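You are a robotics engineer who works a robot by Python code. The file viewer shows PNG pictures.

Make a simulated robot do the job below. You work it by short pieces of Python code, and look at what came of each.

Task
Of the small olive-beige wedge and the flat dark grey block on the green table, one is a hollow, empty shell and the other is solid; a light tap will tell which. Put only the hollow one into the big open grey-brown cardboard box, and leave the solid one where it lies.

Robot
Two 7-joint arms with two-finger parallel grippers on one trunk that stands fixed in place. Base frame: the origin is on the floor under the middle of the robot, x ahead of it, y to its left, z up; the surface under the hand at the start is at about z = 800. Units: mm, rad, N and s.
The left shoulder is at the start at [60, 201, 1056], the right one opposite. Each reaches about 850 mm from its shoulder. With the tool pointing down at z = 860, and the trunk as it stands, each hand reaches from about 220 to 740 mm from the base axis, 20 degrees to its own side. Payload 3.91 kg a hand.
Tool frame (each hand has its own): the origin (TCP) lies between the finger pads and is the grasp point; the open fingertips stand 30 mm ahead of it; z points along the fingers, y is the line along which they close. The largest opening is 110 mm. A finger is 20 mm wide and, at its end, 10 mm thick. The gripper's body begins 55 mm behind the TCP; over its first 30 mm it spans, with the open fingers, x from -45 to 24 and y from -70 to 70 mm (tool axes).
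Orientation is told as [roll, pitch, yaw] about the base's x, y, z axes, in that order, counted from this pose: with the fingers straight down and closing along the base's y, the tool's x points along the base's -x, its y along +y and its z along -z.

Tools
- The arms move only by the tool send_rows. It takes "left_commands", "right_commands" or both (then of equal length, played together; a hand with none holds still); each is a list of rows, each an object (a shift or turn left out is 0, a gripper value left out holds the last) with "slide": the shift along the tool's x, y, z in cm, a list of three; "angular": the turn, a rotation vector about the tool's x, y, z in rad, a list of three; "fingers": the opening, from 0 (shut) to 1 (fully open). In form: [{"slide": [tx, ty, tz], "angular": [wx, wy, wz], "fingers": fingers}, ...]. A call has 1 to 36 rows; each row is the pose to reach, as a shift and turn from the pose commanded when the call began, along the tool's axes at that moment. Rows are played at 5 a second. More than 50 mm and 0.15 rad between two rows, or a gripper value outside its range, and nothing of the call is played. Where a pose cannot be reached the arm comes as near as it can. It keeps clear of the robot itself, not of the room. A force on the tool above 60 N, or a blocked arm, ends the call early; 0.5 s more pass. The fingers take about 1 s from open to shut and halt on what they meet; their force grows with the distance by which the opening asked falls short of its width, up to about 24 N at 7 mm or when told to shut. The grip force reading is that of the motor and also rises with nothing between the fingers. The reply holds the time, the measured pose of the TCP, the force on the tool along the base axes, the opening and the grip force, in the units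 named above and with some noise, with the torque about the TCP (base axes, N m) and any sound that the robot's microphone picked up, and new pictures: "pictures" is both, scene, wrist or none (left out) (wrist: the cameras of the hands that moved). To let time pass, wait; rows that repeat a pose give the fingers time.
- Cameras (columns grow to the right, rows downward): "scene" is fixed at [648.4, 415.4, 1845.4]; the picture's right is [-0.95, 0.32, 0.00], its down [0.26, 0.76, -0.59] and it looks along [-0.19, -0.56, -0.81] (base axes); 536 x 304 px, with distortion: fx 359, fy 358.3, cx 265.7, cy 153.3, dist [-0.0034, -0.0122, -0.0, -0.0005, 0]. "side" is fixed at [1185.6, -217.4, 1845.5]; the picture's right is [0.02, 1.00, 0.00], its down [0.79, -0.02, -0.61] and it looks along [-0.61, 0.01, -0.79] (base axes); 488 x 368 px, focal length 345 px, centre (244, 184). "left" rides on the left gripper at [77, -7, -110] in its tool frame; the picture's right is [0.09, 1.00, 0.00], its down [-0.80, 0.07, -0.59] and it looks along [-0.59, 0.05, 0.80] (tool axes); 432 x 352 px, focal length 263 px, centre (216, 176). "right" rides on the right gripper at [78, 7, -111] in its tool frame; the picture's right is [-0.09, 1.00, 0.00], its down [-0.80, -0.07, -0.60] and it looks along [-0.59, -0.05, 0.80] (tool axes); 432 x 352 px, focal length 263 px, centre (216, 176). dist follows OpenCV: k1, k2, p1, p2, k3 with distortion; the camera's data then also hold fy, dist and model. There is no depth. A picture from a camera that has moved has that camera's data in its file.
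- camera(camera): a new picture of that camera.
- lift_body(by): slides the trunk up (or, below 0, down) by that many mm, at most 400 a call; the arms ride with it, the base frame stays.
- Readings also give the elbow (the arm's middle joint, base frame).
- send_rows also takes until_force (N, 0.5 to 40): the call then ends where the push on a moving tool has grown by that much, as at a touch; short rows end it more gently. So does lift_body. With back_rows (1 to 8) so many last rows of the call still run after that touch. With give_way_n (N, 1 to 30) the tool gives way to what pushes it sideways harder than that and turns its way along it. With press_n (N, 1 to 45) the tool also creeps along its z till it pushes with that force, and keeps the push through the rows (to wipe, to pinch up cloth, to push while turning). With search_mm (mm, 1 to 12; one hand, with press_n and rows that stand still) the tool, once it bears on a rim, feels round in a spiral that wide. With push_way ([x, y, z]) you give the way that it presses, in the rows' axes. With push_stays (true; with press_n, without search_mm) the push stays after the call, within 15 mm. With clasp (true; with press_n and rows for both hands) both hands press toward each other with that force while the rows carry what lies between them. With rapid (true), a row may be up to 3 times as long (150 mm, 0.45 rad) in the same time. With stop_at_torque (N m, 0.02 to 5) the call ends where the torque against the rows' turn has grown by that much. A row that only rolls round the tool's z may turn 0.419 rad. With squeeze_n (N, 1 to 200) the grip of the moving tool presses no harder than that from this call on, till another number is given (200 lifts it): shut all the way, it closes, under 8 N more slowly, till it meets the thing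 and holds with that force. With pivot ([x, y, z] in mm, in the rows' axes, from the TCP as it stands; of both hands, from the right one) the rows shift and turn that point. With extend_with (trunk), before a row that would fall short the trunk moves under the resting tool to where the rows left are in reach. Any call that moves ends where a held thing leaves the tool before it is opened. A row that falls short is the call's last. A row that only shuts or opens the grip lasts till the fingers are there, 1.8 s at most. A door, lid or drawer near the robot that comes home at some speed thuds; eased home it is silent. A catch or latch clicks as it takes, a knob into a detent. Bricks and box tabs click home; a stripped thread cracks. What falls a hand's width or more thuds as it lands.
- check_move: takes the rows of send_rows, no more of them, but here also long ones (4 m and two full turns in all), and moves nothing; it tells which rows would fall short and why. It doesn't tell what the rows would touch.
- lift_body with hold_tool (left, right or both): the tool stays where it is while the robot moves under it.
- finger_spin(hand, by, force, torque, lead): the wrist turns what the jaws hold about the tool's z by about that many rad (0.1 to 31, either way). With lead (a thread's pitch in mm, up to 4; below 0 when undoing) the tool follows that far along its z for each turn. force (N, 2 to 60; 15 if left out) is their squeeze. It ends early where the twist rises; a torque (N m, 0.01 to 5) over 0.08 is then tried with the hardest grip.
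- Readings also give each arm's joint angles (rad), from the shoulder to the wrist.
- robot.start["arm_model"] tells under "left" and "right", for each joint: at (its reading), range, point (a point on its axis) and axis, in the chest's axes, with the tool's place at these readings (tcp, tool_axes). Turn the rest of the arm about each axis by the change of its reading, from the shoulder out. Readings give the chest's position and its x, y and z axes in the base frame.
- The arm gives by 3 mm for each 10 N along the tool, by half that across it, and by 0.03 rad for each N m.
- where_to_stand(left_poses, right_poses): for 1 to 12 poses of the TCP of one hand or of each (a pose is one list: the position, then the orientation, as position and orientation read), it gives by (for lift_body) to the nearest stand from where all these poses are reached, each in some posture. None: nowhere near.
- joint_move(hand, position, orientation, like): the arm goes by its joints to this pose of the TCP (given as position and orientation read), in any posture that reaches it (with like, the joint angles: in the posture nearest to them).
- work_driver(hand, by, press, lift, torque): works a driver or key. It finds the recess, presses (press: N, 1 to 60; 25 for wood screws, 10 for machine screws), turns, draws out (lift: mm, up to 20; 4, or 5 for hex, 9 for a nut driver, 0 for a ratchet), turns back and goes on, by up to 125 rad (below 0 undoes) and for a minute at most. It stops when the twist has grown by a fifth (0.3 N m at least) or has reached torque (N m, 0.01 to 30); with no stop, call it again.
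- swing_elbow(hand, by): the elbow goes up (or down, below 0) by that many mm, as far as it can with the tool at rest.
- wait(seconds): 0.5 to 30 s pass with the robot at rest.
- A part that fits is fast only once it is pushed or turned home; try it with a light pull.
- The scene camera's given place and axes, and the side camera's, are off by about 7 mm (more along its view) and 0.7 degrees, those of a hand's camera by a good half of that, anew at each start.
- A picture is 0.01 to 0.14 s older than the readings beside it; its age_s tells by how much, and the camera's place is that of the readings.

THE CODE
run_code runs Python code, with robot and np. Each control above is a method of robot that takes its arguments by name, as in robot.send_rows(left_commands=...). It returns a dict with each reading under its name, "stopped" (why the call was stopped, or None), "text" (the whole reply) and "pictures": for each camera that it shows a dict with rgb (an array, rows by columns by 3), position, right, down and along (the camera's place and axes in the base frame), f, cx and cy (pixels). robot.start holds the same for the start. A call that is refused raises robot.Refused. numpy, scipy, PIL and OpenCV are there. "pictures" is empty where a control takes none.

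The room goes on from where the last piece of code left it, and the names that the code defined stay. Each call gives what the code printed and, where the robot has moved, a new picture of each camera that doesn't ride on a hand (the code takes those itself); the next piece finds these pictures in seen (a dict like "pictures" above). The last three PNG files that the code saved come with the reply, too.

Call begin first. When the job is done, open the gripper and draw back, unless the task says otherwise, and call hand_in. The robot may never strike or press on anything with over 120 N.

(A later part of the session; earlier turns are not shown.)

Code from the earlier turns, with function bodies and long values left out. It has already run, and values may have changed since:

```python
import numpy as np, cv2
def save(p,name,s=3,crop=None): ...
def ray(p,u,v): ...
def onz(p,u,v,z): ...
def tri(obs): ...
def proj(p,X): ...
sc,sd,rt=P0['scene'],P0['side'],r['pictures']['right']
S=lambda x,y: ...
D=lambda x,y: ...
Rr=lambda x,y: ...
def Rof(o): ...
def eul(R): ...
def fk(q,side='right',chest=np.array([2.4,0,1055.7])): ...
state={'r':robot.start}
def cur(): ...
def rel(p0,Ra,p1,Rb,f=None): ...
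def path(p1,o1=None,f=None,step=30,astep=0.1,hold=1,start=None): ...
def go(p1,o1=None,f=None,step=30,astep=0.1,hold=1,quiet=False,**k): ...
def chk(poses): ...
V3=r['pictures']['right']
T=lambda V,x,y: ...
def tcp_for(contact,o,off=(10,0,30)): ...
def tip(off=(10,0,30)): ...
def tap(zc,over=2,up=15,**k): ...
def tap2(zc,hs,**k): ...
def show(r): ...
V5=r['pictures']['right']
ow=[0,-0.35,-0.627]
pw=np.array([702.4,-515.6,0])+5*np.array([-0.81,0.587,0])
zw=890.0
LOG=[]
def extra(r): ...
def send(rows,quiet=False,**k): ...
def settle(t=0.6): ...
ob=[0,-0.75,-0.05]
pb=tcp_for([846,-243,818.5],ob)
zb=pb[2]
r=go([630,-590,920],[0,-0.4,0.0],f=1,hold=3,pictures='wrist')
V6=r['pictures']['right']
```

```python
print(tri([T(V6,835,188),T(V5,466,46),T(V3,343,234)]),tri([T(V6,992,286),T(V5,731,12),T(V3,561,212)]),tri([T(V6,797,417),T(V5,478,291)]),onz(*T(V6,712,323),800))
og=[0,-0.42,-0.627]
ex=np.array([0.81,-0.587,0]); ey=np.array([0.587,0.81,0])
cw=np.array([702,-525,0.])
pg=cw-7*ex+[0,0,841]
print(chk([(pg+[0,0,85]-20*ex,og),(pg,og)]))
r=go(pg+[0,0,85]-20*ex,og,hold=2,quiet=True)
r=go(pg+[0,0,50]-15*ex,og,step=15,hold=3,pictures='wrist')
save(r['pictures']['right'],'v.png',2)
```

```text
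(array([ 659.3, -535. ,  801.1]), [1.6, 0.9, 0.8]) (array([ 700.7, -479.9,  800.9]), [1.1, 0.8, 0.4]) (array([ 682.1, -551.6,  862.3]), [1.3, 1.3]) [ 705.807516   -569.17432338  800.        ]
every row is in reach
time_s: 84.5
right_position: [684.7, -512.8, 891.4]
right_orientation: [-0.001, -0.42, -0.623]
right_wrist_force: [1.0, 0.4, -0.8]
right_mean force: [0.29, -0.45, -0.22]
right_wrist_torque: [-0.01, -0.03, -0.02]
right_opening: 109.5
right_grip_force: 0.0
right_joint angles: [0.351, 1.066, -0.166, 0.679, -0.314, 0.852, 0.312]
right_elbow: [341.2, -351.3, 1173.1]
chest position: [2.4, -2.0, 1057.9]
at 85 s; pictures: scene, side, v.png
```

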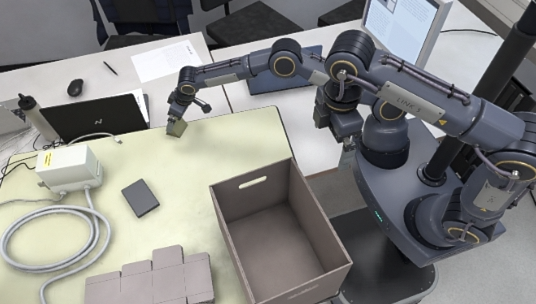

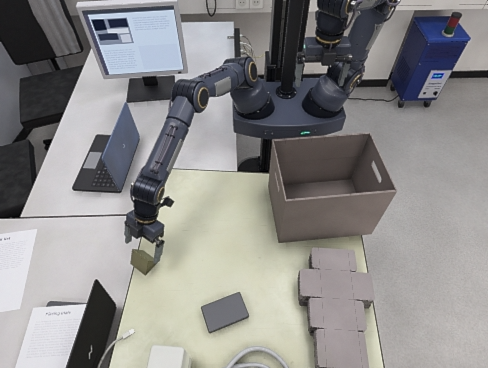

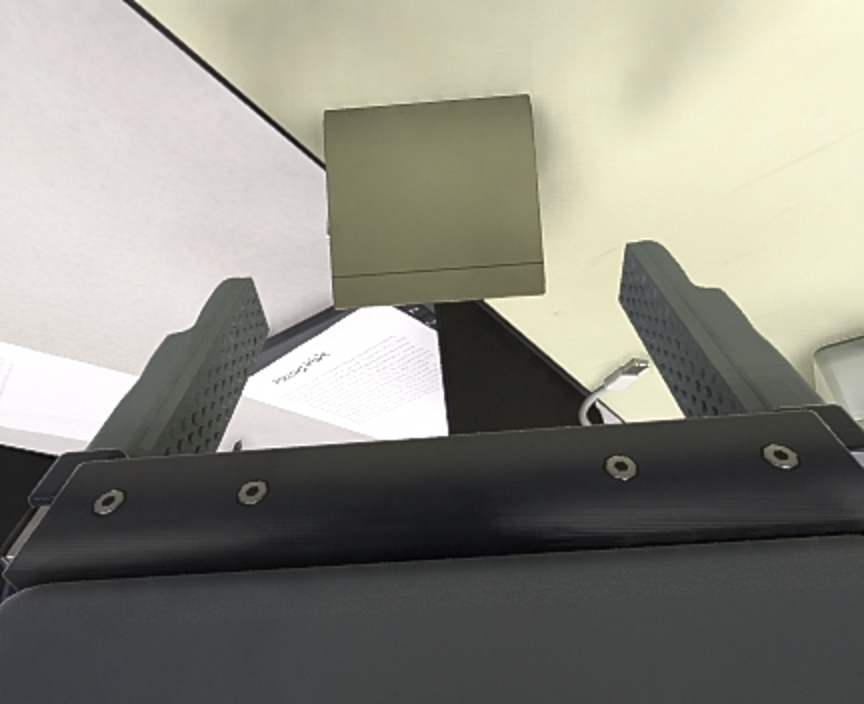

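```python
r=go(pg,og,step=10,hold=2,until_force=4,pictures='wrist')
Va=r['pictures']['right']; save(Va,'v0.png',2)
f0=np.array(settle(4)['right_mean force']); print('f0',f0)
p,R=cur()
rows=[rel(p,R,p+ey*d,R) for d in (5,10,15,20,24,28)]
r=send(rows,until_force=2,pictures='wrist')
Vb=r['pictures']['right']; save(Vb,'v1.png',2)
f1=np.array(settle(4)['right_mean force']); print('f1',f1,'along push',(f1-f0)@ey,'moved',(cur()[0]-p)@ey)
```

```text
time_s: 87.2
right_position: [697.3, -520.2, 841.3]
right_orientation: [-0.001, -0.42, -0.623]
right_wrist_force: [-0.2, -0.1, 0.2]
right_mean force: [0.14, 0.26, -0.01]
right_wrist_torque: [0.01, -0.04, 0.02]
right_opening: 109.5
right_grip_force: 0.1
right_joint angles: [0.393, 1.213, -0.155, 0.527, -0.302, 0.848, 0.291]
right_elbow: [351.5, -354.3, 1128.3]
chest position: [2.5, -2.1, 1057.9]
f0 [ 0.01 -0.05 -0.09]
time_s: 92.9
right_position: [712.7, -496.8, 842.7]
right_orientation: [-0.001, -0.42, -0.623]
right_wrist_force: [0.6, 0.2, 0.8]
right_wrist_torque: [-0.02, 0.04, -0.02]
right_opening: 109.5
right_grip_force: 0.1
right_joint angles: [0.354, 1.26, -0.168, 0.456, -0.307, 0.89, 0.33]
right_elbow: [360.0, -339.8, 1116.7]
chest position: [2.5, -2.0, 1057.9]
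f1 [ 0.06 -0.16  0.07] along push -0.05975000000000001 moved 27.971499999999963
at 97 s; pictures: scene, side, v0.png, v1.png
```

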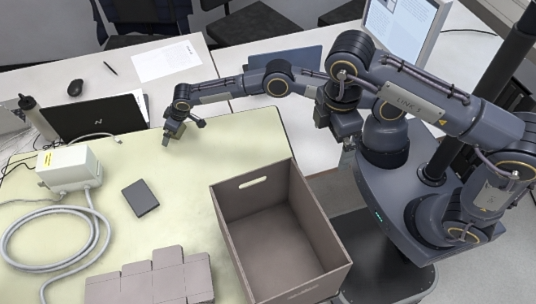

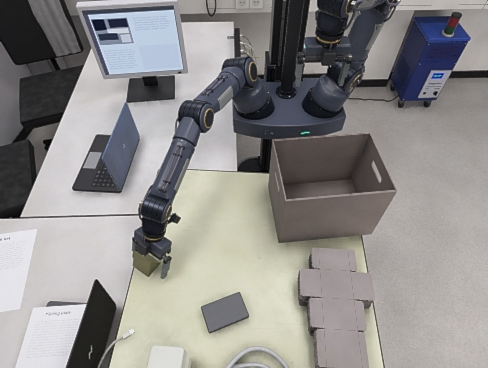

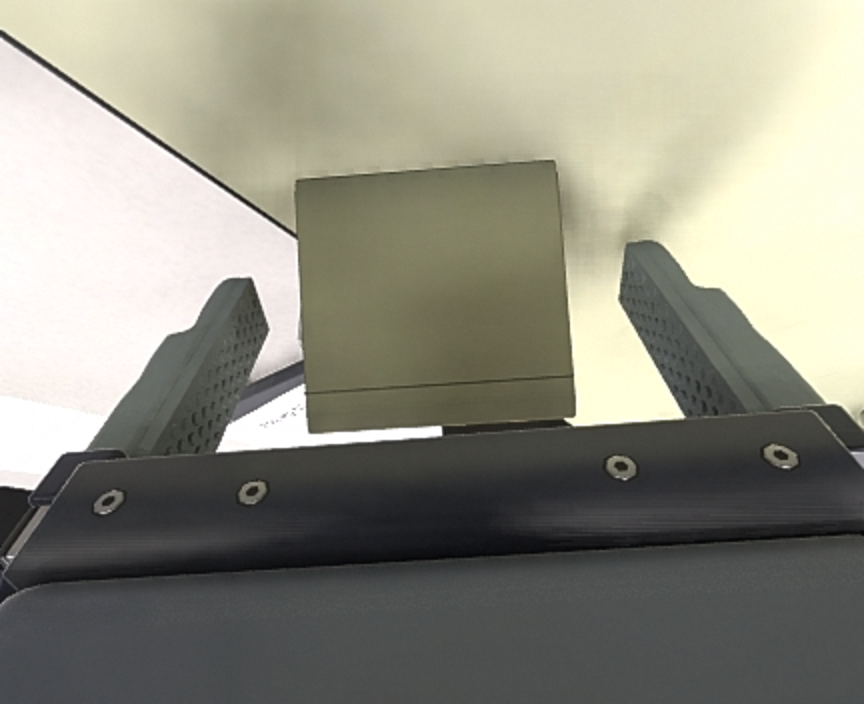

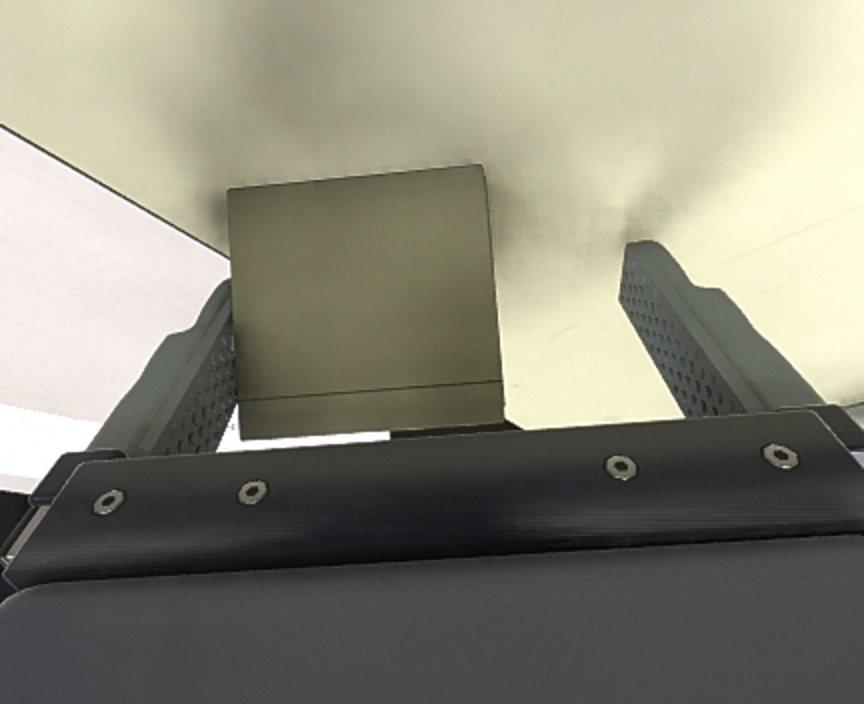

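```python
go(cur()[0]-10*ey,og,step=10,hold=1,quiet=True)
go(cur()[0]+[0,0,80]-15*ex,og,step=20,hold=1,quiet=True)
ob2=[0,-0.72,0.33]
nb=np.array([-0.33,0.944,0])   # outward normal of the block's +y end
cb=np.array([846,-205,0.])
st=tcp_for(cb+nb*24+[0,0,807],ob2)
print(chk([([740,-330,950],[0,-0.55,-0.1]),(st+[0,0,40],ob2),(st,ob2),(st-nb*25,ob2)]))
go([740,-330,950],[0,-0.55,-0.1],f=0,quiet=True)
r=go(st+[0,0,35],ob2,step=20,hold=3,pictures='wrist')
V7=r['pictures']['right']; save(V7,'v.png',3)
```

```text
every row is in reach
time_s: 104.8
right_position: [826.9, -188.9, 871.7]
right_orientation: [0.0, -0.727, 0.327]
right_wrist_force: [-0.1, 1.2, 0.4]
right_mean force: [-0.32, 0.02, 0.12]
right_wrist_torque: [0.01, 0.0, 0.0]
right_opening: 0.0
right_grip_force: 19.0
right_joint angles: [0.11, 1.412, 0.258, 0.407, -0.349, 0.654, -0.41]
right_elbow: [392.8, -255.5, 1095.3]
chest position: [3.5, 0.3, 1056.0]
at 105 s; pictures: scene, side, v.png
```

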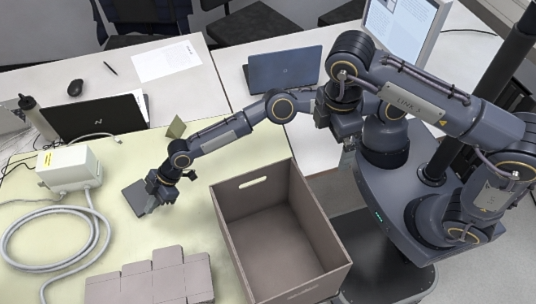

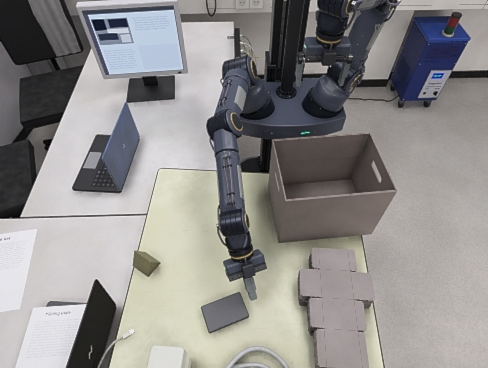

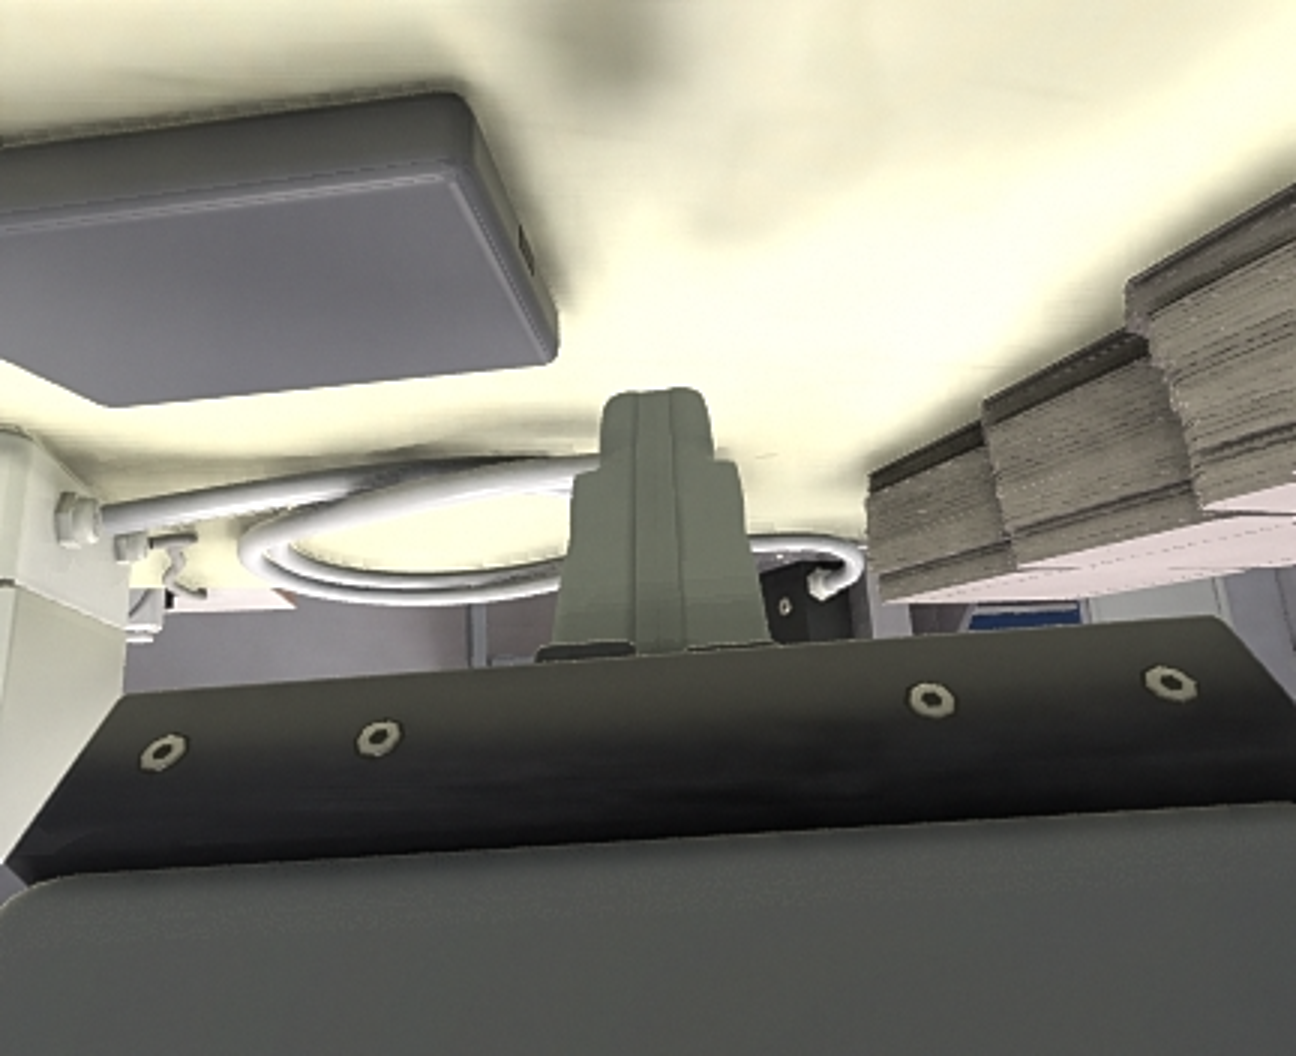

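```python
print(onz(*T(V7,468,93),801),onz(*T(V7,558,315),801),onz(*T(V7,556,360),818),tip())
r=go(st+[0,0,1],ob2,step=8,hold=2,until_force=3,pictures='wrist')
Vc=r['pictures']['right']; save(Vc,'v0.png',2); print(tip())
f0=np.array(settle(4)['right_mean force']); print('f0',f0)
p,R=cur()
rows=[rel(p,R,p-nb*d,R) for d in (4,8,12,15,18,20,22)]
r=send(rows,until_force=2,pictures='wrist')
Vd=r['pictures']['right']; save(Vd,'v1.png',2)
f1=np.array(settle(4)['right_mean force']); print('f1',f1,'against push',(f1-f0)@nb,'moved',-(cur()[0]-p)@nb)
```

```text
[ 812.10652318 -218.45489888  801.        ] [ 886.74612052 -192.10111881  801.        ] [ 877.58813059 -194.56732399  818.        ] [ 838.7 -184.9  842.6]
time_s: 106.8
right_position: [827.4, -187.8, 837.7]
right_orientation: [-0.008, -0.717, 0.341]
right_wrist_force: [0.2, 0.6, 0.9]
right_mean force: [-0.32, 0.26, 0.05]
right_wrist_torque: [0.02, 0.01, 0.01]
right_opening: 0.0
right_grip_force: 19.0
right_joint angles: [0.119, 1.499, 0.271, 0.323, -0.34, 0.656, -0.457]
right_elbow: [396.9, -246.9, 1065.1]
chest position: [3.5, 0.3, 1056.0]
[ 839.  -184.   808.5]
f0 [0.04 0.09 0.02]
time_s: 112.9
right_position: [833.7, -207.2, 837.2]
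right_orientation: [-0.008, -0.717, 0.341]
right_wrist_force: [-0.1, 0.6, 0.0]
right_wrist_torque: [0.03, 0.01, 0.03]
right_opening: 0.0
right_grip_force: 19.3
right_joint angles: [0.12, 1.59, 0.307, 0.103, -0.312, 0.777, -0.55]
right_elbow: [396.7, -238.2, 1035.6]
chest position: [3.5, 0.3, 1056.0]
f1 [0.   0.44 0.3 ] against push 0.34359999999999996 moved 20.454000000000015
at 117 s; pictures: scene, side, v0.png, v1.png
```

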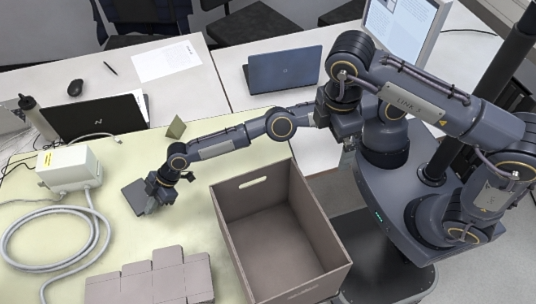

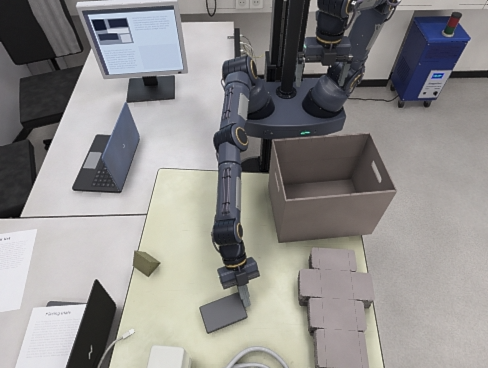

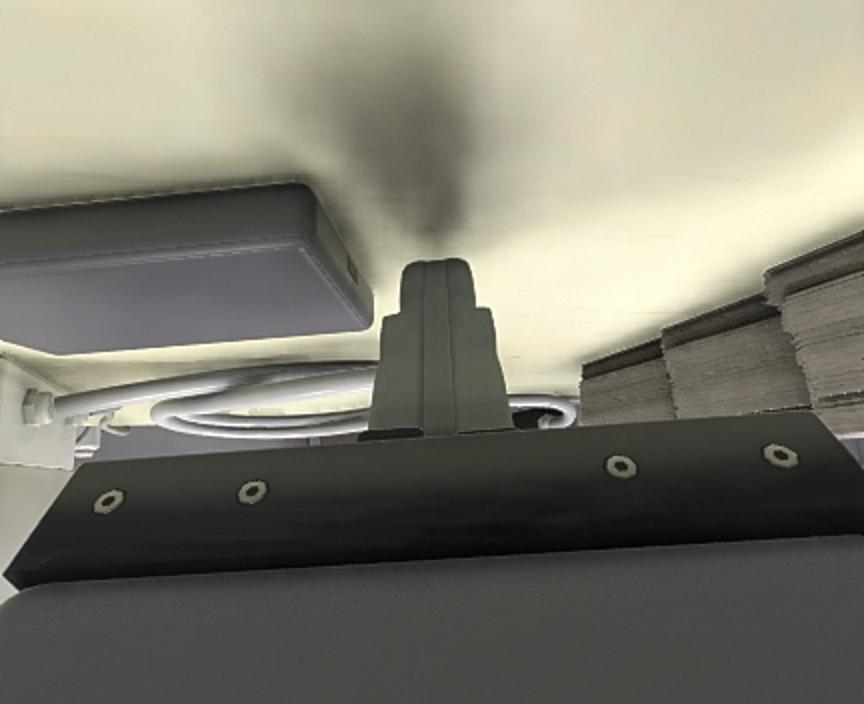

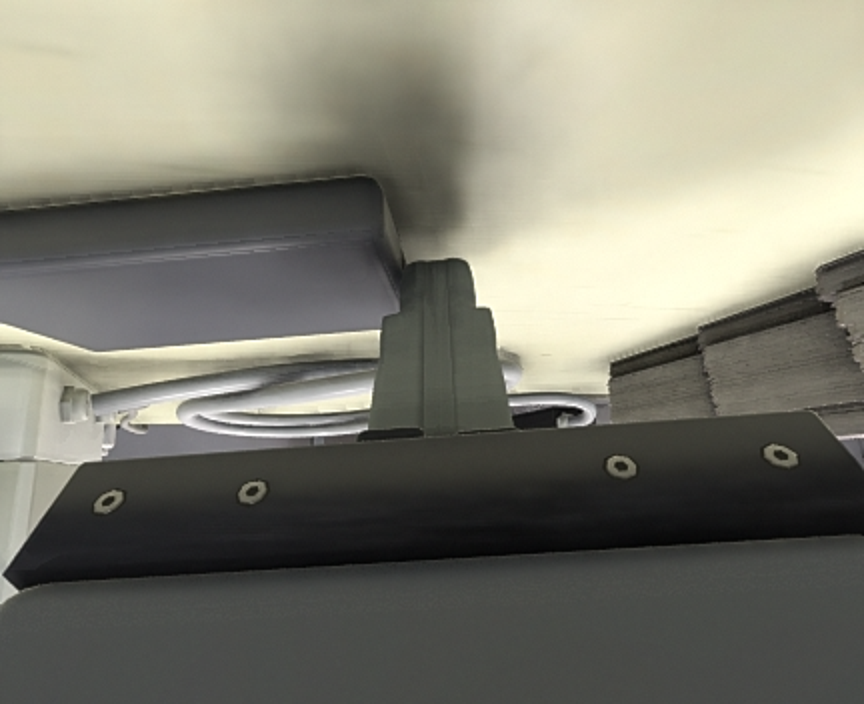

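```python
f1=np.array(settle(12)['right_mean force'])
go(cur()[0]+nb*12,step=8,hold=1,quiet=True)
f0=np.array(settle(12)['right_mean force']); print(f1,f0,(f1-f0)@nb)
go(cur()[0]+[-25,0,60],step=20,hold=1,quiet=True)
go([740,-340,950],[0,-0.55,-0.15],f=1,quiet=True)
r=go(pg+9*ey+[0,0,70]-20*ex,og,hold=3,pictures='wrist')
V8=r['pictures']['right']; save(V8,'v.png',3)
```

```text
[0.   0.26 0.19] [-0.04  0.09  0.06] 0.14728
time_s: 148.8
right_position: [687.8, -500.0, 912.5]
right_orientation: [0.006, -0.423, -0.63]
right_wrist_force: [1.0, -0.4, 0.5]
right_mean force: [0.02, 0.04, 0.0]
right_wrist_torque: [-0.03, -0.02, -0.04]
right_opening: 109.7
right_grip_force: 0.0
right_joint angles: [0.314, 1.033, -0.176, 0.691, -0.316, 0.881, 0.339]
right_elbow: [335.9, -345.4, 1187.4]
chest position: [2.6, -0.8, 1054.4]
at 149 s; pictures: scene, side, v.png
```

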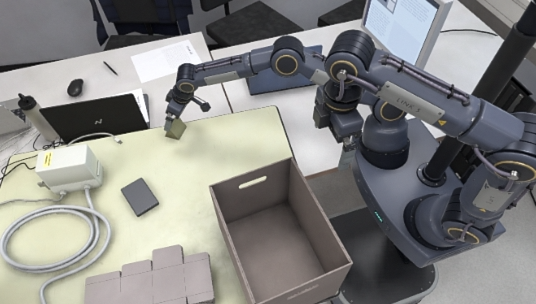

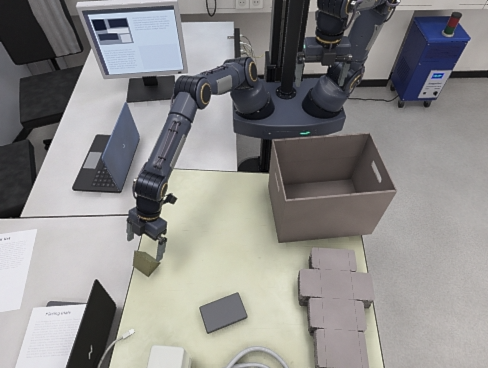

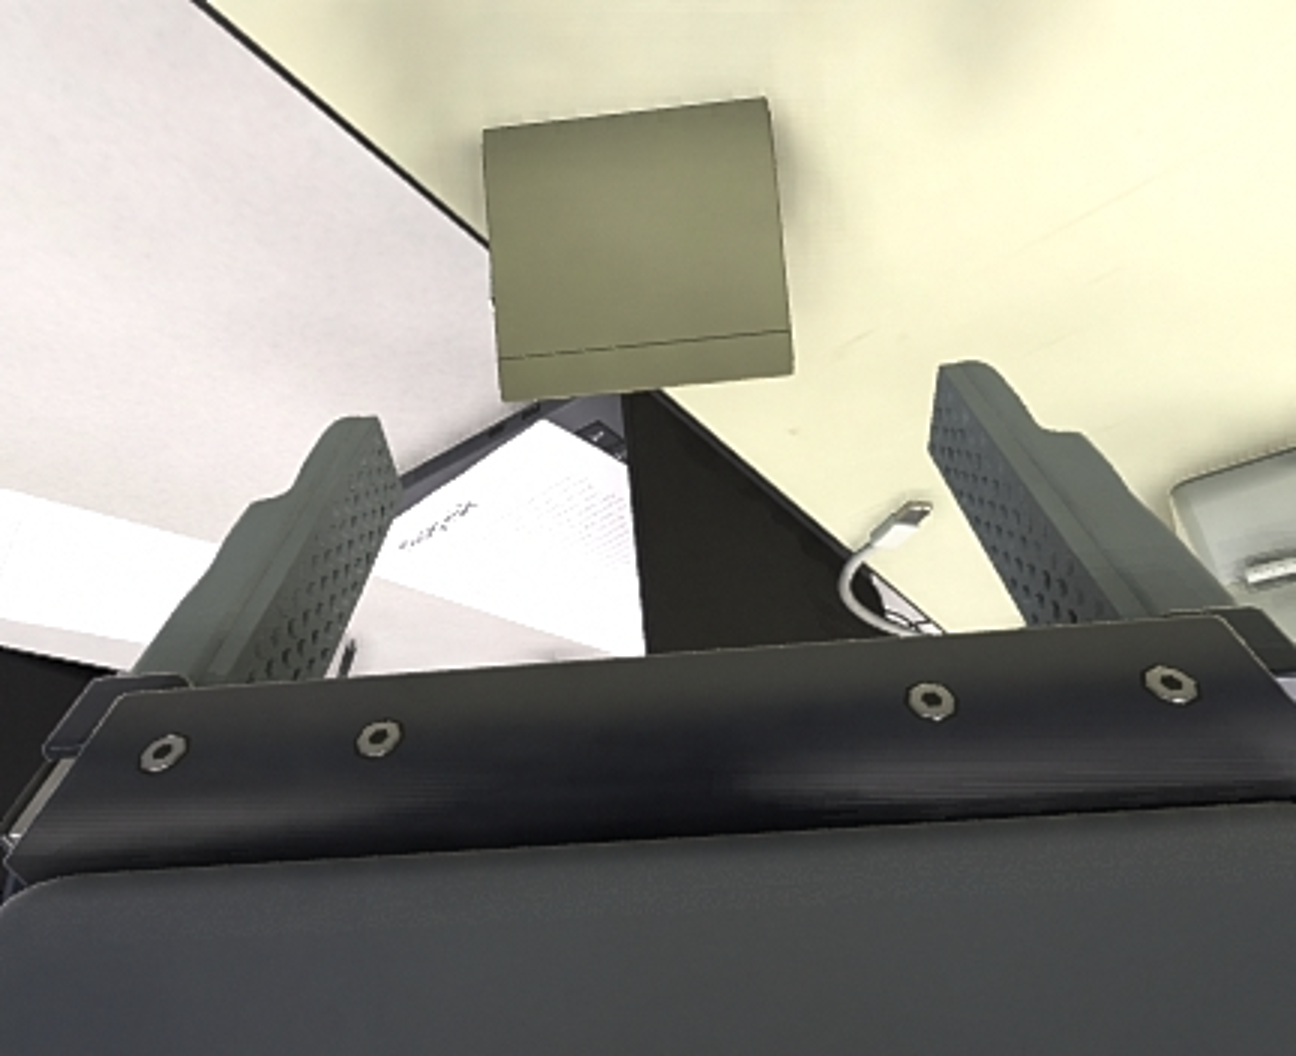

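```python
a=onz(*T(V8,766,97),801);b=onz(*T(V8,483,130),801);c=onz(*T(V8,794,373),862);d=onz(*T(V8,503,402),862)
print(a,b,c,d)
cw=(c+d)/2; cw[2]=0; e=(a-b+c-d); yaw=-np.arctan2(e[0],e[1]); print(cw,yaw)
og=[0,-0.42,yaw]; ex=np.array([np.cos(yaw),np.sin(yaw),0]); ey=np.array([-np.sin(yaw),np.cos(yaw),0])
pg=cw-7*ex+[0,0,840]
go(pg+[0,0,25]-8*ex,og,step=15,hold=2,quiet=True)
F0=np.array(settle(20)['right_mean force']); print('F0',F0)
r=go(pg,og,step=10,hold=2,until_force=4,quiet=True); print(cur()[0],pg)
p,R=cur()
r=send([rel(p,R,p,R,0)]*8,squeeze_n=7,pictures='wrist')
save(r['pictures']['right'],'v0.png',2)
```

```text
[ 705.40724707 -472.7095481   801.        ] [ 665.74091088 -529.37253129  801.        ] [ 729.49054829 -488.80131867  862.        ] [ 690.21829812 -546.00919803  862.        ]
[ 709.8544232  -517.40525835    0.        ] -0.6061672120506617
F0 [ 0.   -0.03  0.02]
[ 703.5 -512.8  838.2] [ 704.1015595  -513.41720629  840.        ]
time_s: 176.6
right_position: [703.5, -512.9, 838.5]
right_orientation: [0.009, -0.417, -0.608]
right_wrist_force: [0.3, 0.7, 0.4]
right_mean force: [-0.01, -0.08, -0.09]
right_wrist_torque: [0.02, -0.02, 0.02]
right_opening: 69.2
right_grip_force: 4.0
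right_joint angles: [0.389, 1.237, -0.148, 0.485, -0.293, 0.869, 0.272]
right_elbow: [353.0, -354.2, 1116.4]
chest position: [2.6, -0.9, 1054.4]
at 177 s; pictures: scene, side, v0.png
```

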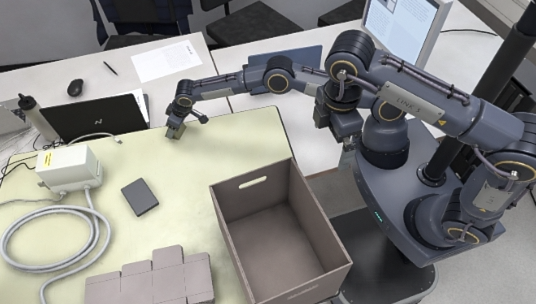

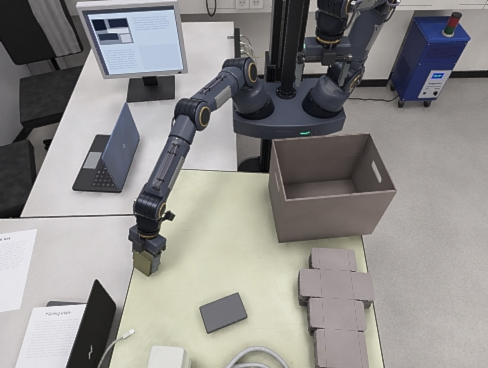

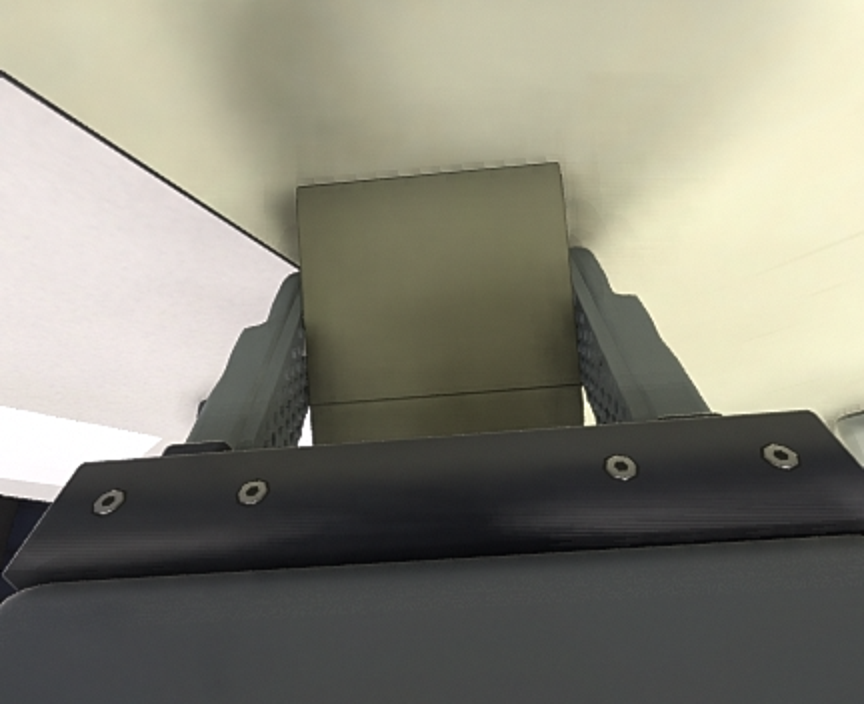

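```python
w=settle(1); print(w['right_opening'],w['right_grip_force'])
r=go(cur()[0]+[0,0,25]-5*ex,step=8,hold=2,pictures='wrist')
save(r['pictures']['right'],'v0.png',2)
for i in range(2):
    F1=np.array(settle(20)['right_mean force']); print('F1',F1,'grams',-(F1-F0)[2]/9.81*1000)
print(state['r']['right_opening'],state['r']['right_grip_force'])
print('box4',tri([(sc,1057/3,789/3),(sd,1108/3,402/3)]), onz(sd,1188/3,571/3,1045), onz(sd,836/3,727/3,790), onz(sd,1114/3,701/3,790))
print('floor',tri([(sc,863/3,607/3)]*1+[(sd,856/3,553/3)]),tri([(sc,975/3,820/3),(sd,1056/3,537/3)]))
```

```text
69.2 4.1
time_s: 179.1
right_position: [698.6, -510.2, 863.0]
right_orientation: [0.009, -0.417, -0.608]
right_wrist_force: [1.0, -0.4, 0.5]
right_mean force: [-0.11, 0.09, -0.03]
right_wrist_torque: [0.01, 0.0, 0.03]
right_opening: 69.2
right_grip_force: 4.0
right_joint angles: [0.368, 1.166, -0.155, 0.56, -0.295, 0.871, 0.283]
right_elbow: [351.8, -352.2, 1144.5]
chest position: [2.6, -0.9, 1054.4]
F1 [ 0.03 -0.05 -0.13] grams 15.29051987767584
F1 [ 0.01 -0.03 -0.12] grams 14.271151885830783
68.9 6.1
box4 (array([ 375.1,  213.4, 1044.8]), [1.3, 1.3]) [ 606.85267803  234.25216934 1045.        ] [631.30089588 -85.72708488 790.        ] [605.66711049 238.2536774  790.        ]
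floor (array([426.2, -57.8, 864.2]), [13.3, 13.3]) (array([411.3, 181.6, 871.9]), [16.3, 16.3])
at 219 s; pictures: scene, side, v0.png
```

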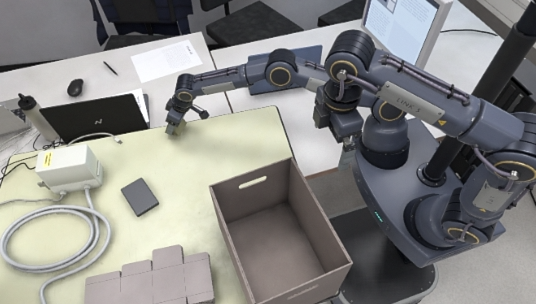

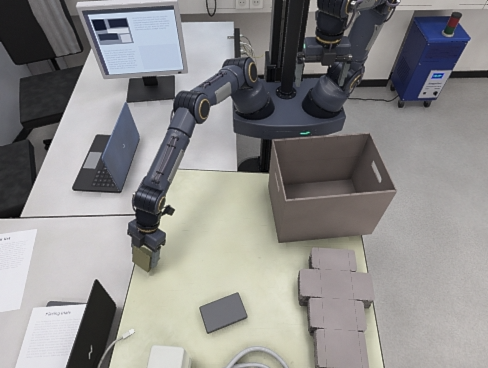

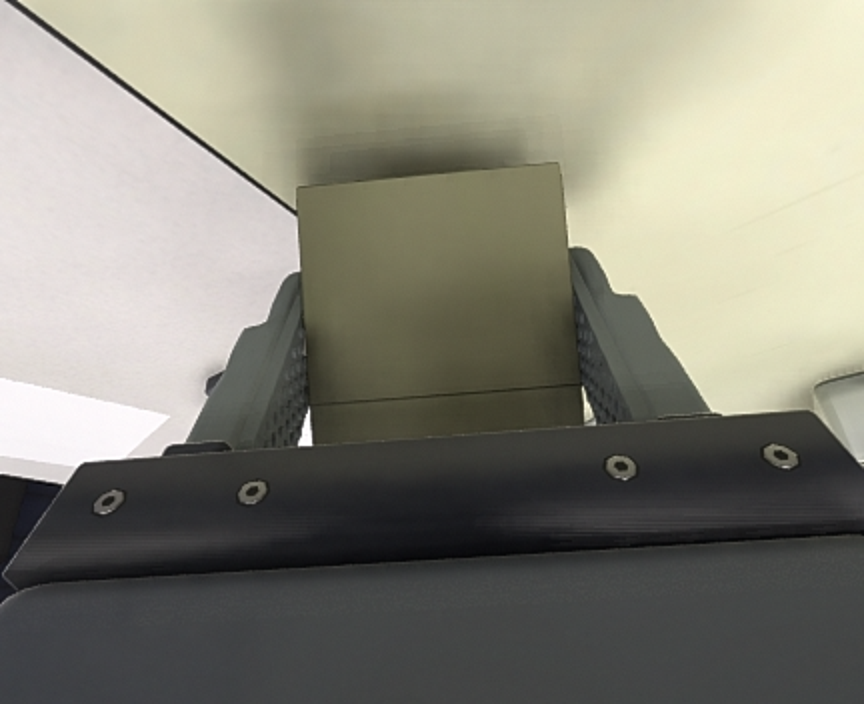

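```python
go([640,-430,960],[0,-0.42,-0.3],step=25,hold=1,quiet=True)
def curL():
    r=state['r']; return np.array(r['left_position'],float),Rof(r['left_orientation'])
def goL(p1,o1=None,**k):
    r=robot.send_rows(left_commands=path(p1,o1,start=curL(),hold=3),**k); state['r']=r
    print(r['left_position'],r['left_elbow'],r['stopped'],extra(r)); return r
L1=robot.camera(camera='left')['pictures']['left']; save(L1,'l1.png',3)
r=goL([400,230,1290],[0,0.25,0],pictures='wrist'); L2=r['pictures']['left']; save(L2,'l2.png',3)
```

```text
EXTRA ['stopped in row 8 (right hand): the held thing left the tool; the commanded pose is now the measured one']
[385.6, 134.2, 1280.0] [117.5, 196.4, 1385.6] None ['left hand out of reach, approached as far as the arm can: row 6 (row 6: joint 6 at its end (1 is at the shoulder); short by 18.0 mm and 0.035 rad)', "left joints allow a turn about the tool's z of: [3.316, -2.793]"]
at 226 s; pictures: scene, side, l1.png, l2.png
```

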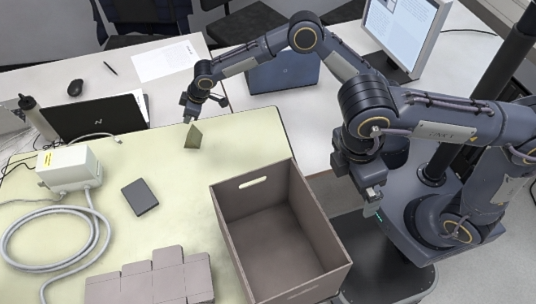

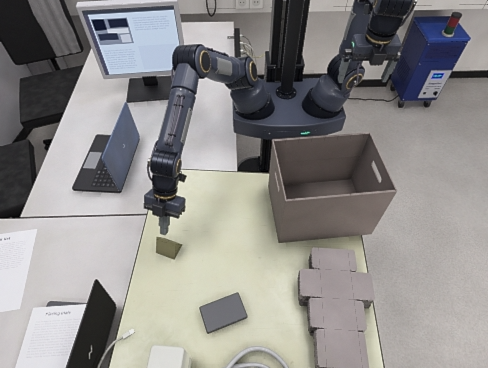

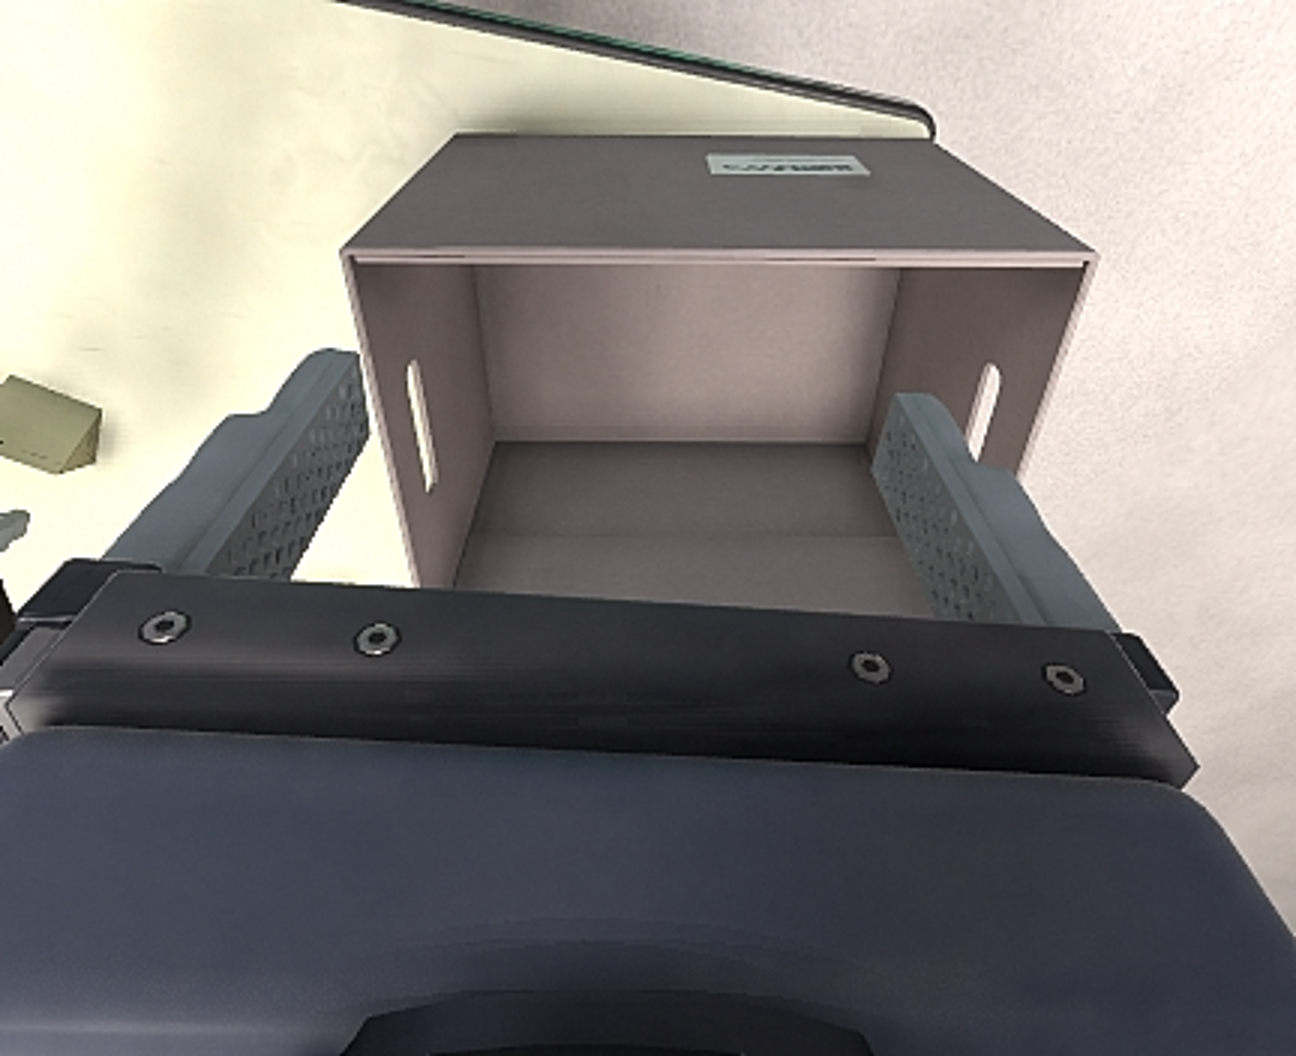

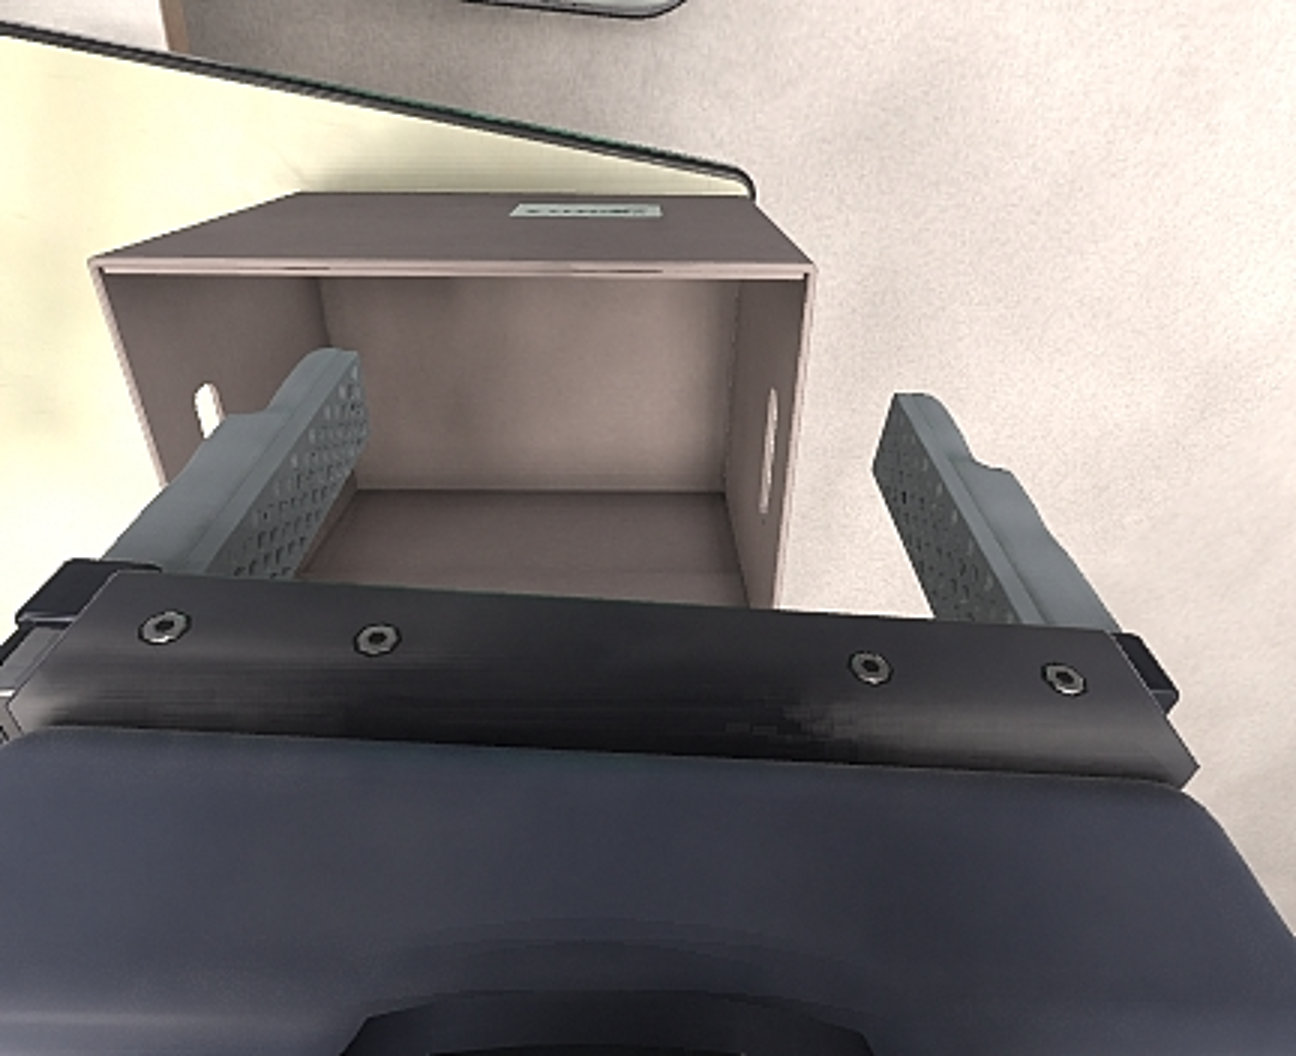

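```python
print(LOG[-1])
show(state['r'])
p,R=cur()
r=go([620,-420,950],[0,-0.35,-0.3],f=1,step=20,hold=4,pictures='wrist')
V9=r['pictures']['right']; save(V9,'v.png',3)
save(seen['side'],'s.png',8,(130,200,210,280))
save(seen['scene'],'s2.png',8,(160,90,240,170))
```

```text
time_s: 221.1
left_position: [376.3, 16.3, 1264.5]
left_orientation: [0.002, 0.002, 0.0]
left_wrist_force: [0.6, 0.2, 0.4]
left_wrist_torque: [-0.02, 0.0, 0.01]
left_opening: 110.3
left_grip_force: 0.1
left_joint angles: [-0.831, 0.405, -0.072, 1.115, -0.232, 1.861, 0.721]
left_elbow: [150.0, 215.0, 1381.1]
right_position: [650.4, -441.0, 943.8]
right_orientation: [-0.003, -0.429, -0.359]
right_wrist_force: [0.4, -0.5, -0.6]
right_wrist_torque: [-0.02, 0.0, 0.0]
right_opening: 60.9
right_grip_force: 0.1
right_joint angles: [0.26, 0.785, -0.122, 1.103, -0.344, 0.723, 0.161]
right_elbow: [291.1, -342.6, 1259.0]
right joints allow a turn about the tool's z of: [3.491, -3.491]
trunk travel left (down, up): [-499.0, 91.0]
chest position: [2.6, -0.9, 1054.4]
chest axes: [[1.0, 0.0, -0.0023], [0.0, 1.0, 0.001], [0.0023, -0.001, 1.0]]
stopped in row 8 (right hand): the held thing left the tool; the commanded pose is now the measured one
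time_s: 225.5
left hand out of reach, approached as far as the arm can: row 6 (row 6: joint 6 at its end (1 is at the shoulder); short by 18.0 mm and 0.035 rad)
right_position: [648.8, -442.1, 943.6]
right_orientation: [0.004, -0.431, -0.357]
right_wrist_force: [-0.5, 0.1, 0.0]
right_wrist_torque: [0.01, 0.01, 0.01]
right_opening: 0.0
right_grip_force: 16.0
right_joint angles: [0.265, 0.784, -0.115, 1.103, -0.339, 0.721, 0.154]
right_elbow: [290.6, -340.6, 1259.9]
left joints allow a turn about the tool's z of: [3.316, -2.793]
chest position: [2.3, -0.6, 1054.5]
time_s: 227.0
right_position: [619.5, -419.8, 949.5]
right_orientation: [-0.004, -0.345, -0.296]
right_wrist_force: [0.4, 0.4, -0.2]
right_mean force: [-0.47, 0.04, -0.04]
right_wrist_torque: [-0.01, -0.02, 0.0]
right_opening: 109.9
right_grip_force: 0.1
right_joint angles: [0.246, 0.716, -0.103, 1.201, -0.34, 0.785, 0.117]
right_elbow: [277.9, -338.6, 1279.1]
chest position: [2.3, -0.6, 1054.5]
at 227 s; pictures: scene, side, v.png, s.png, s2.png
```

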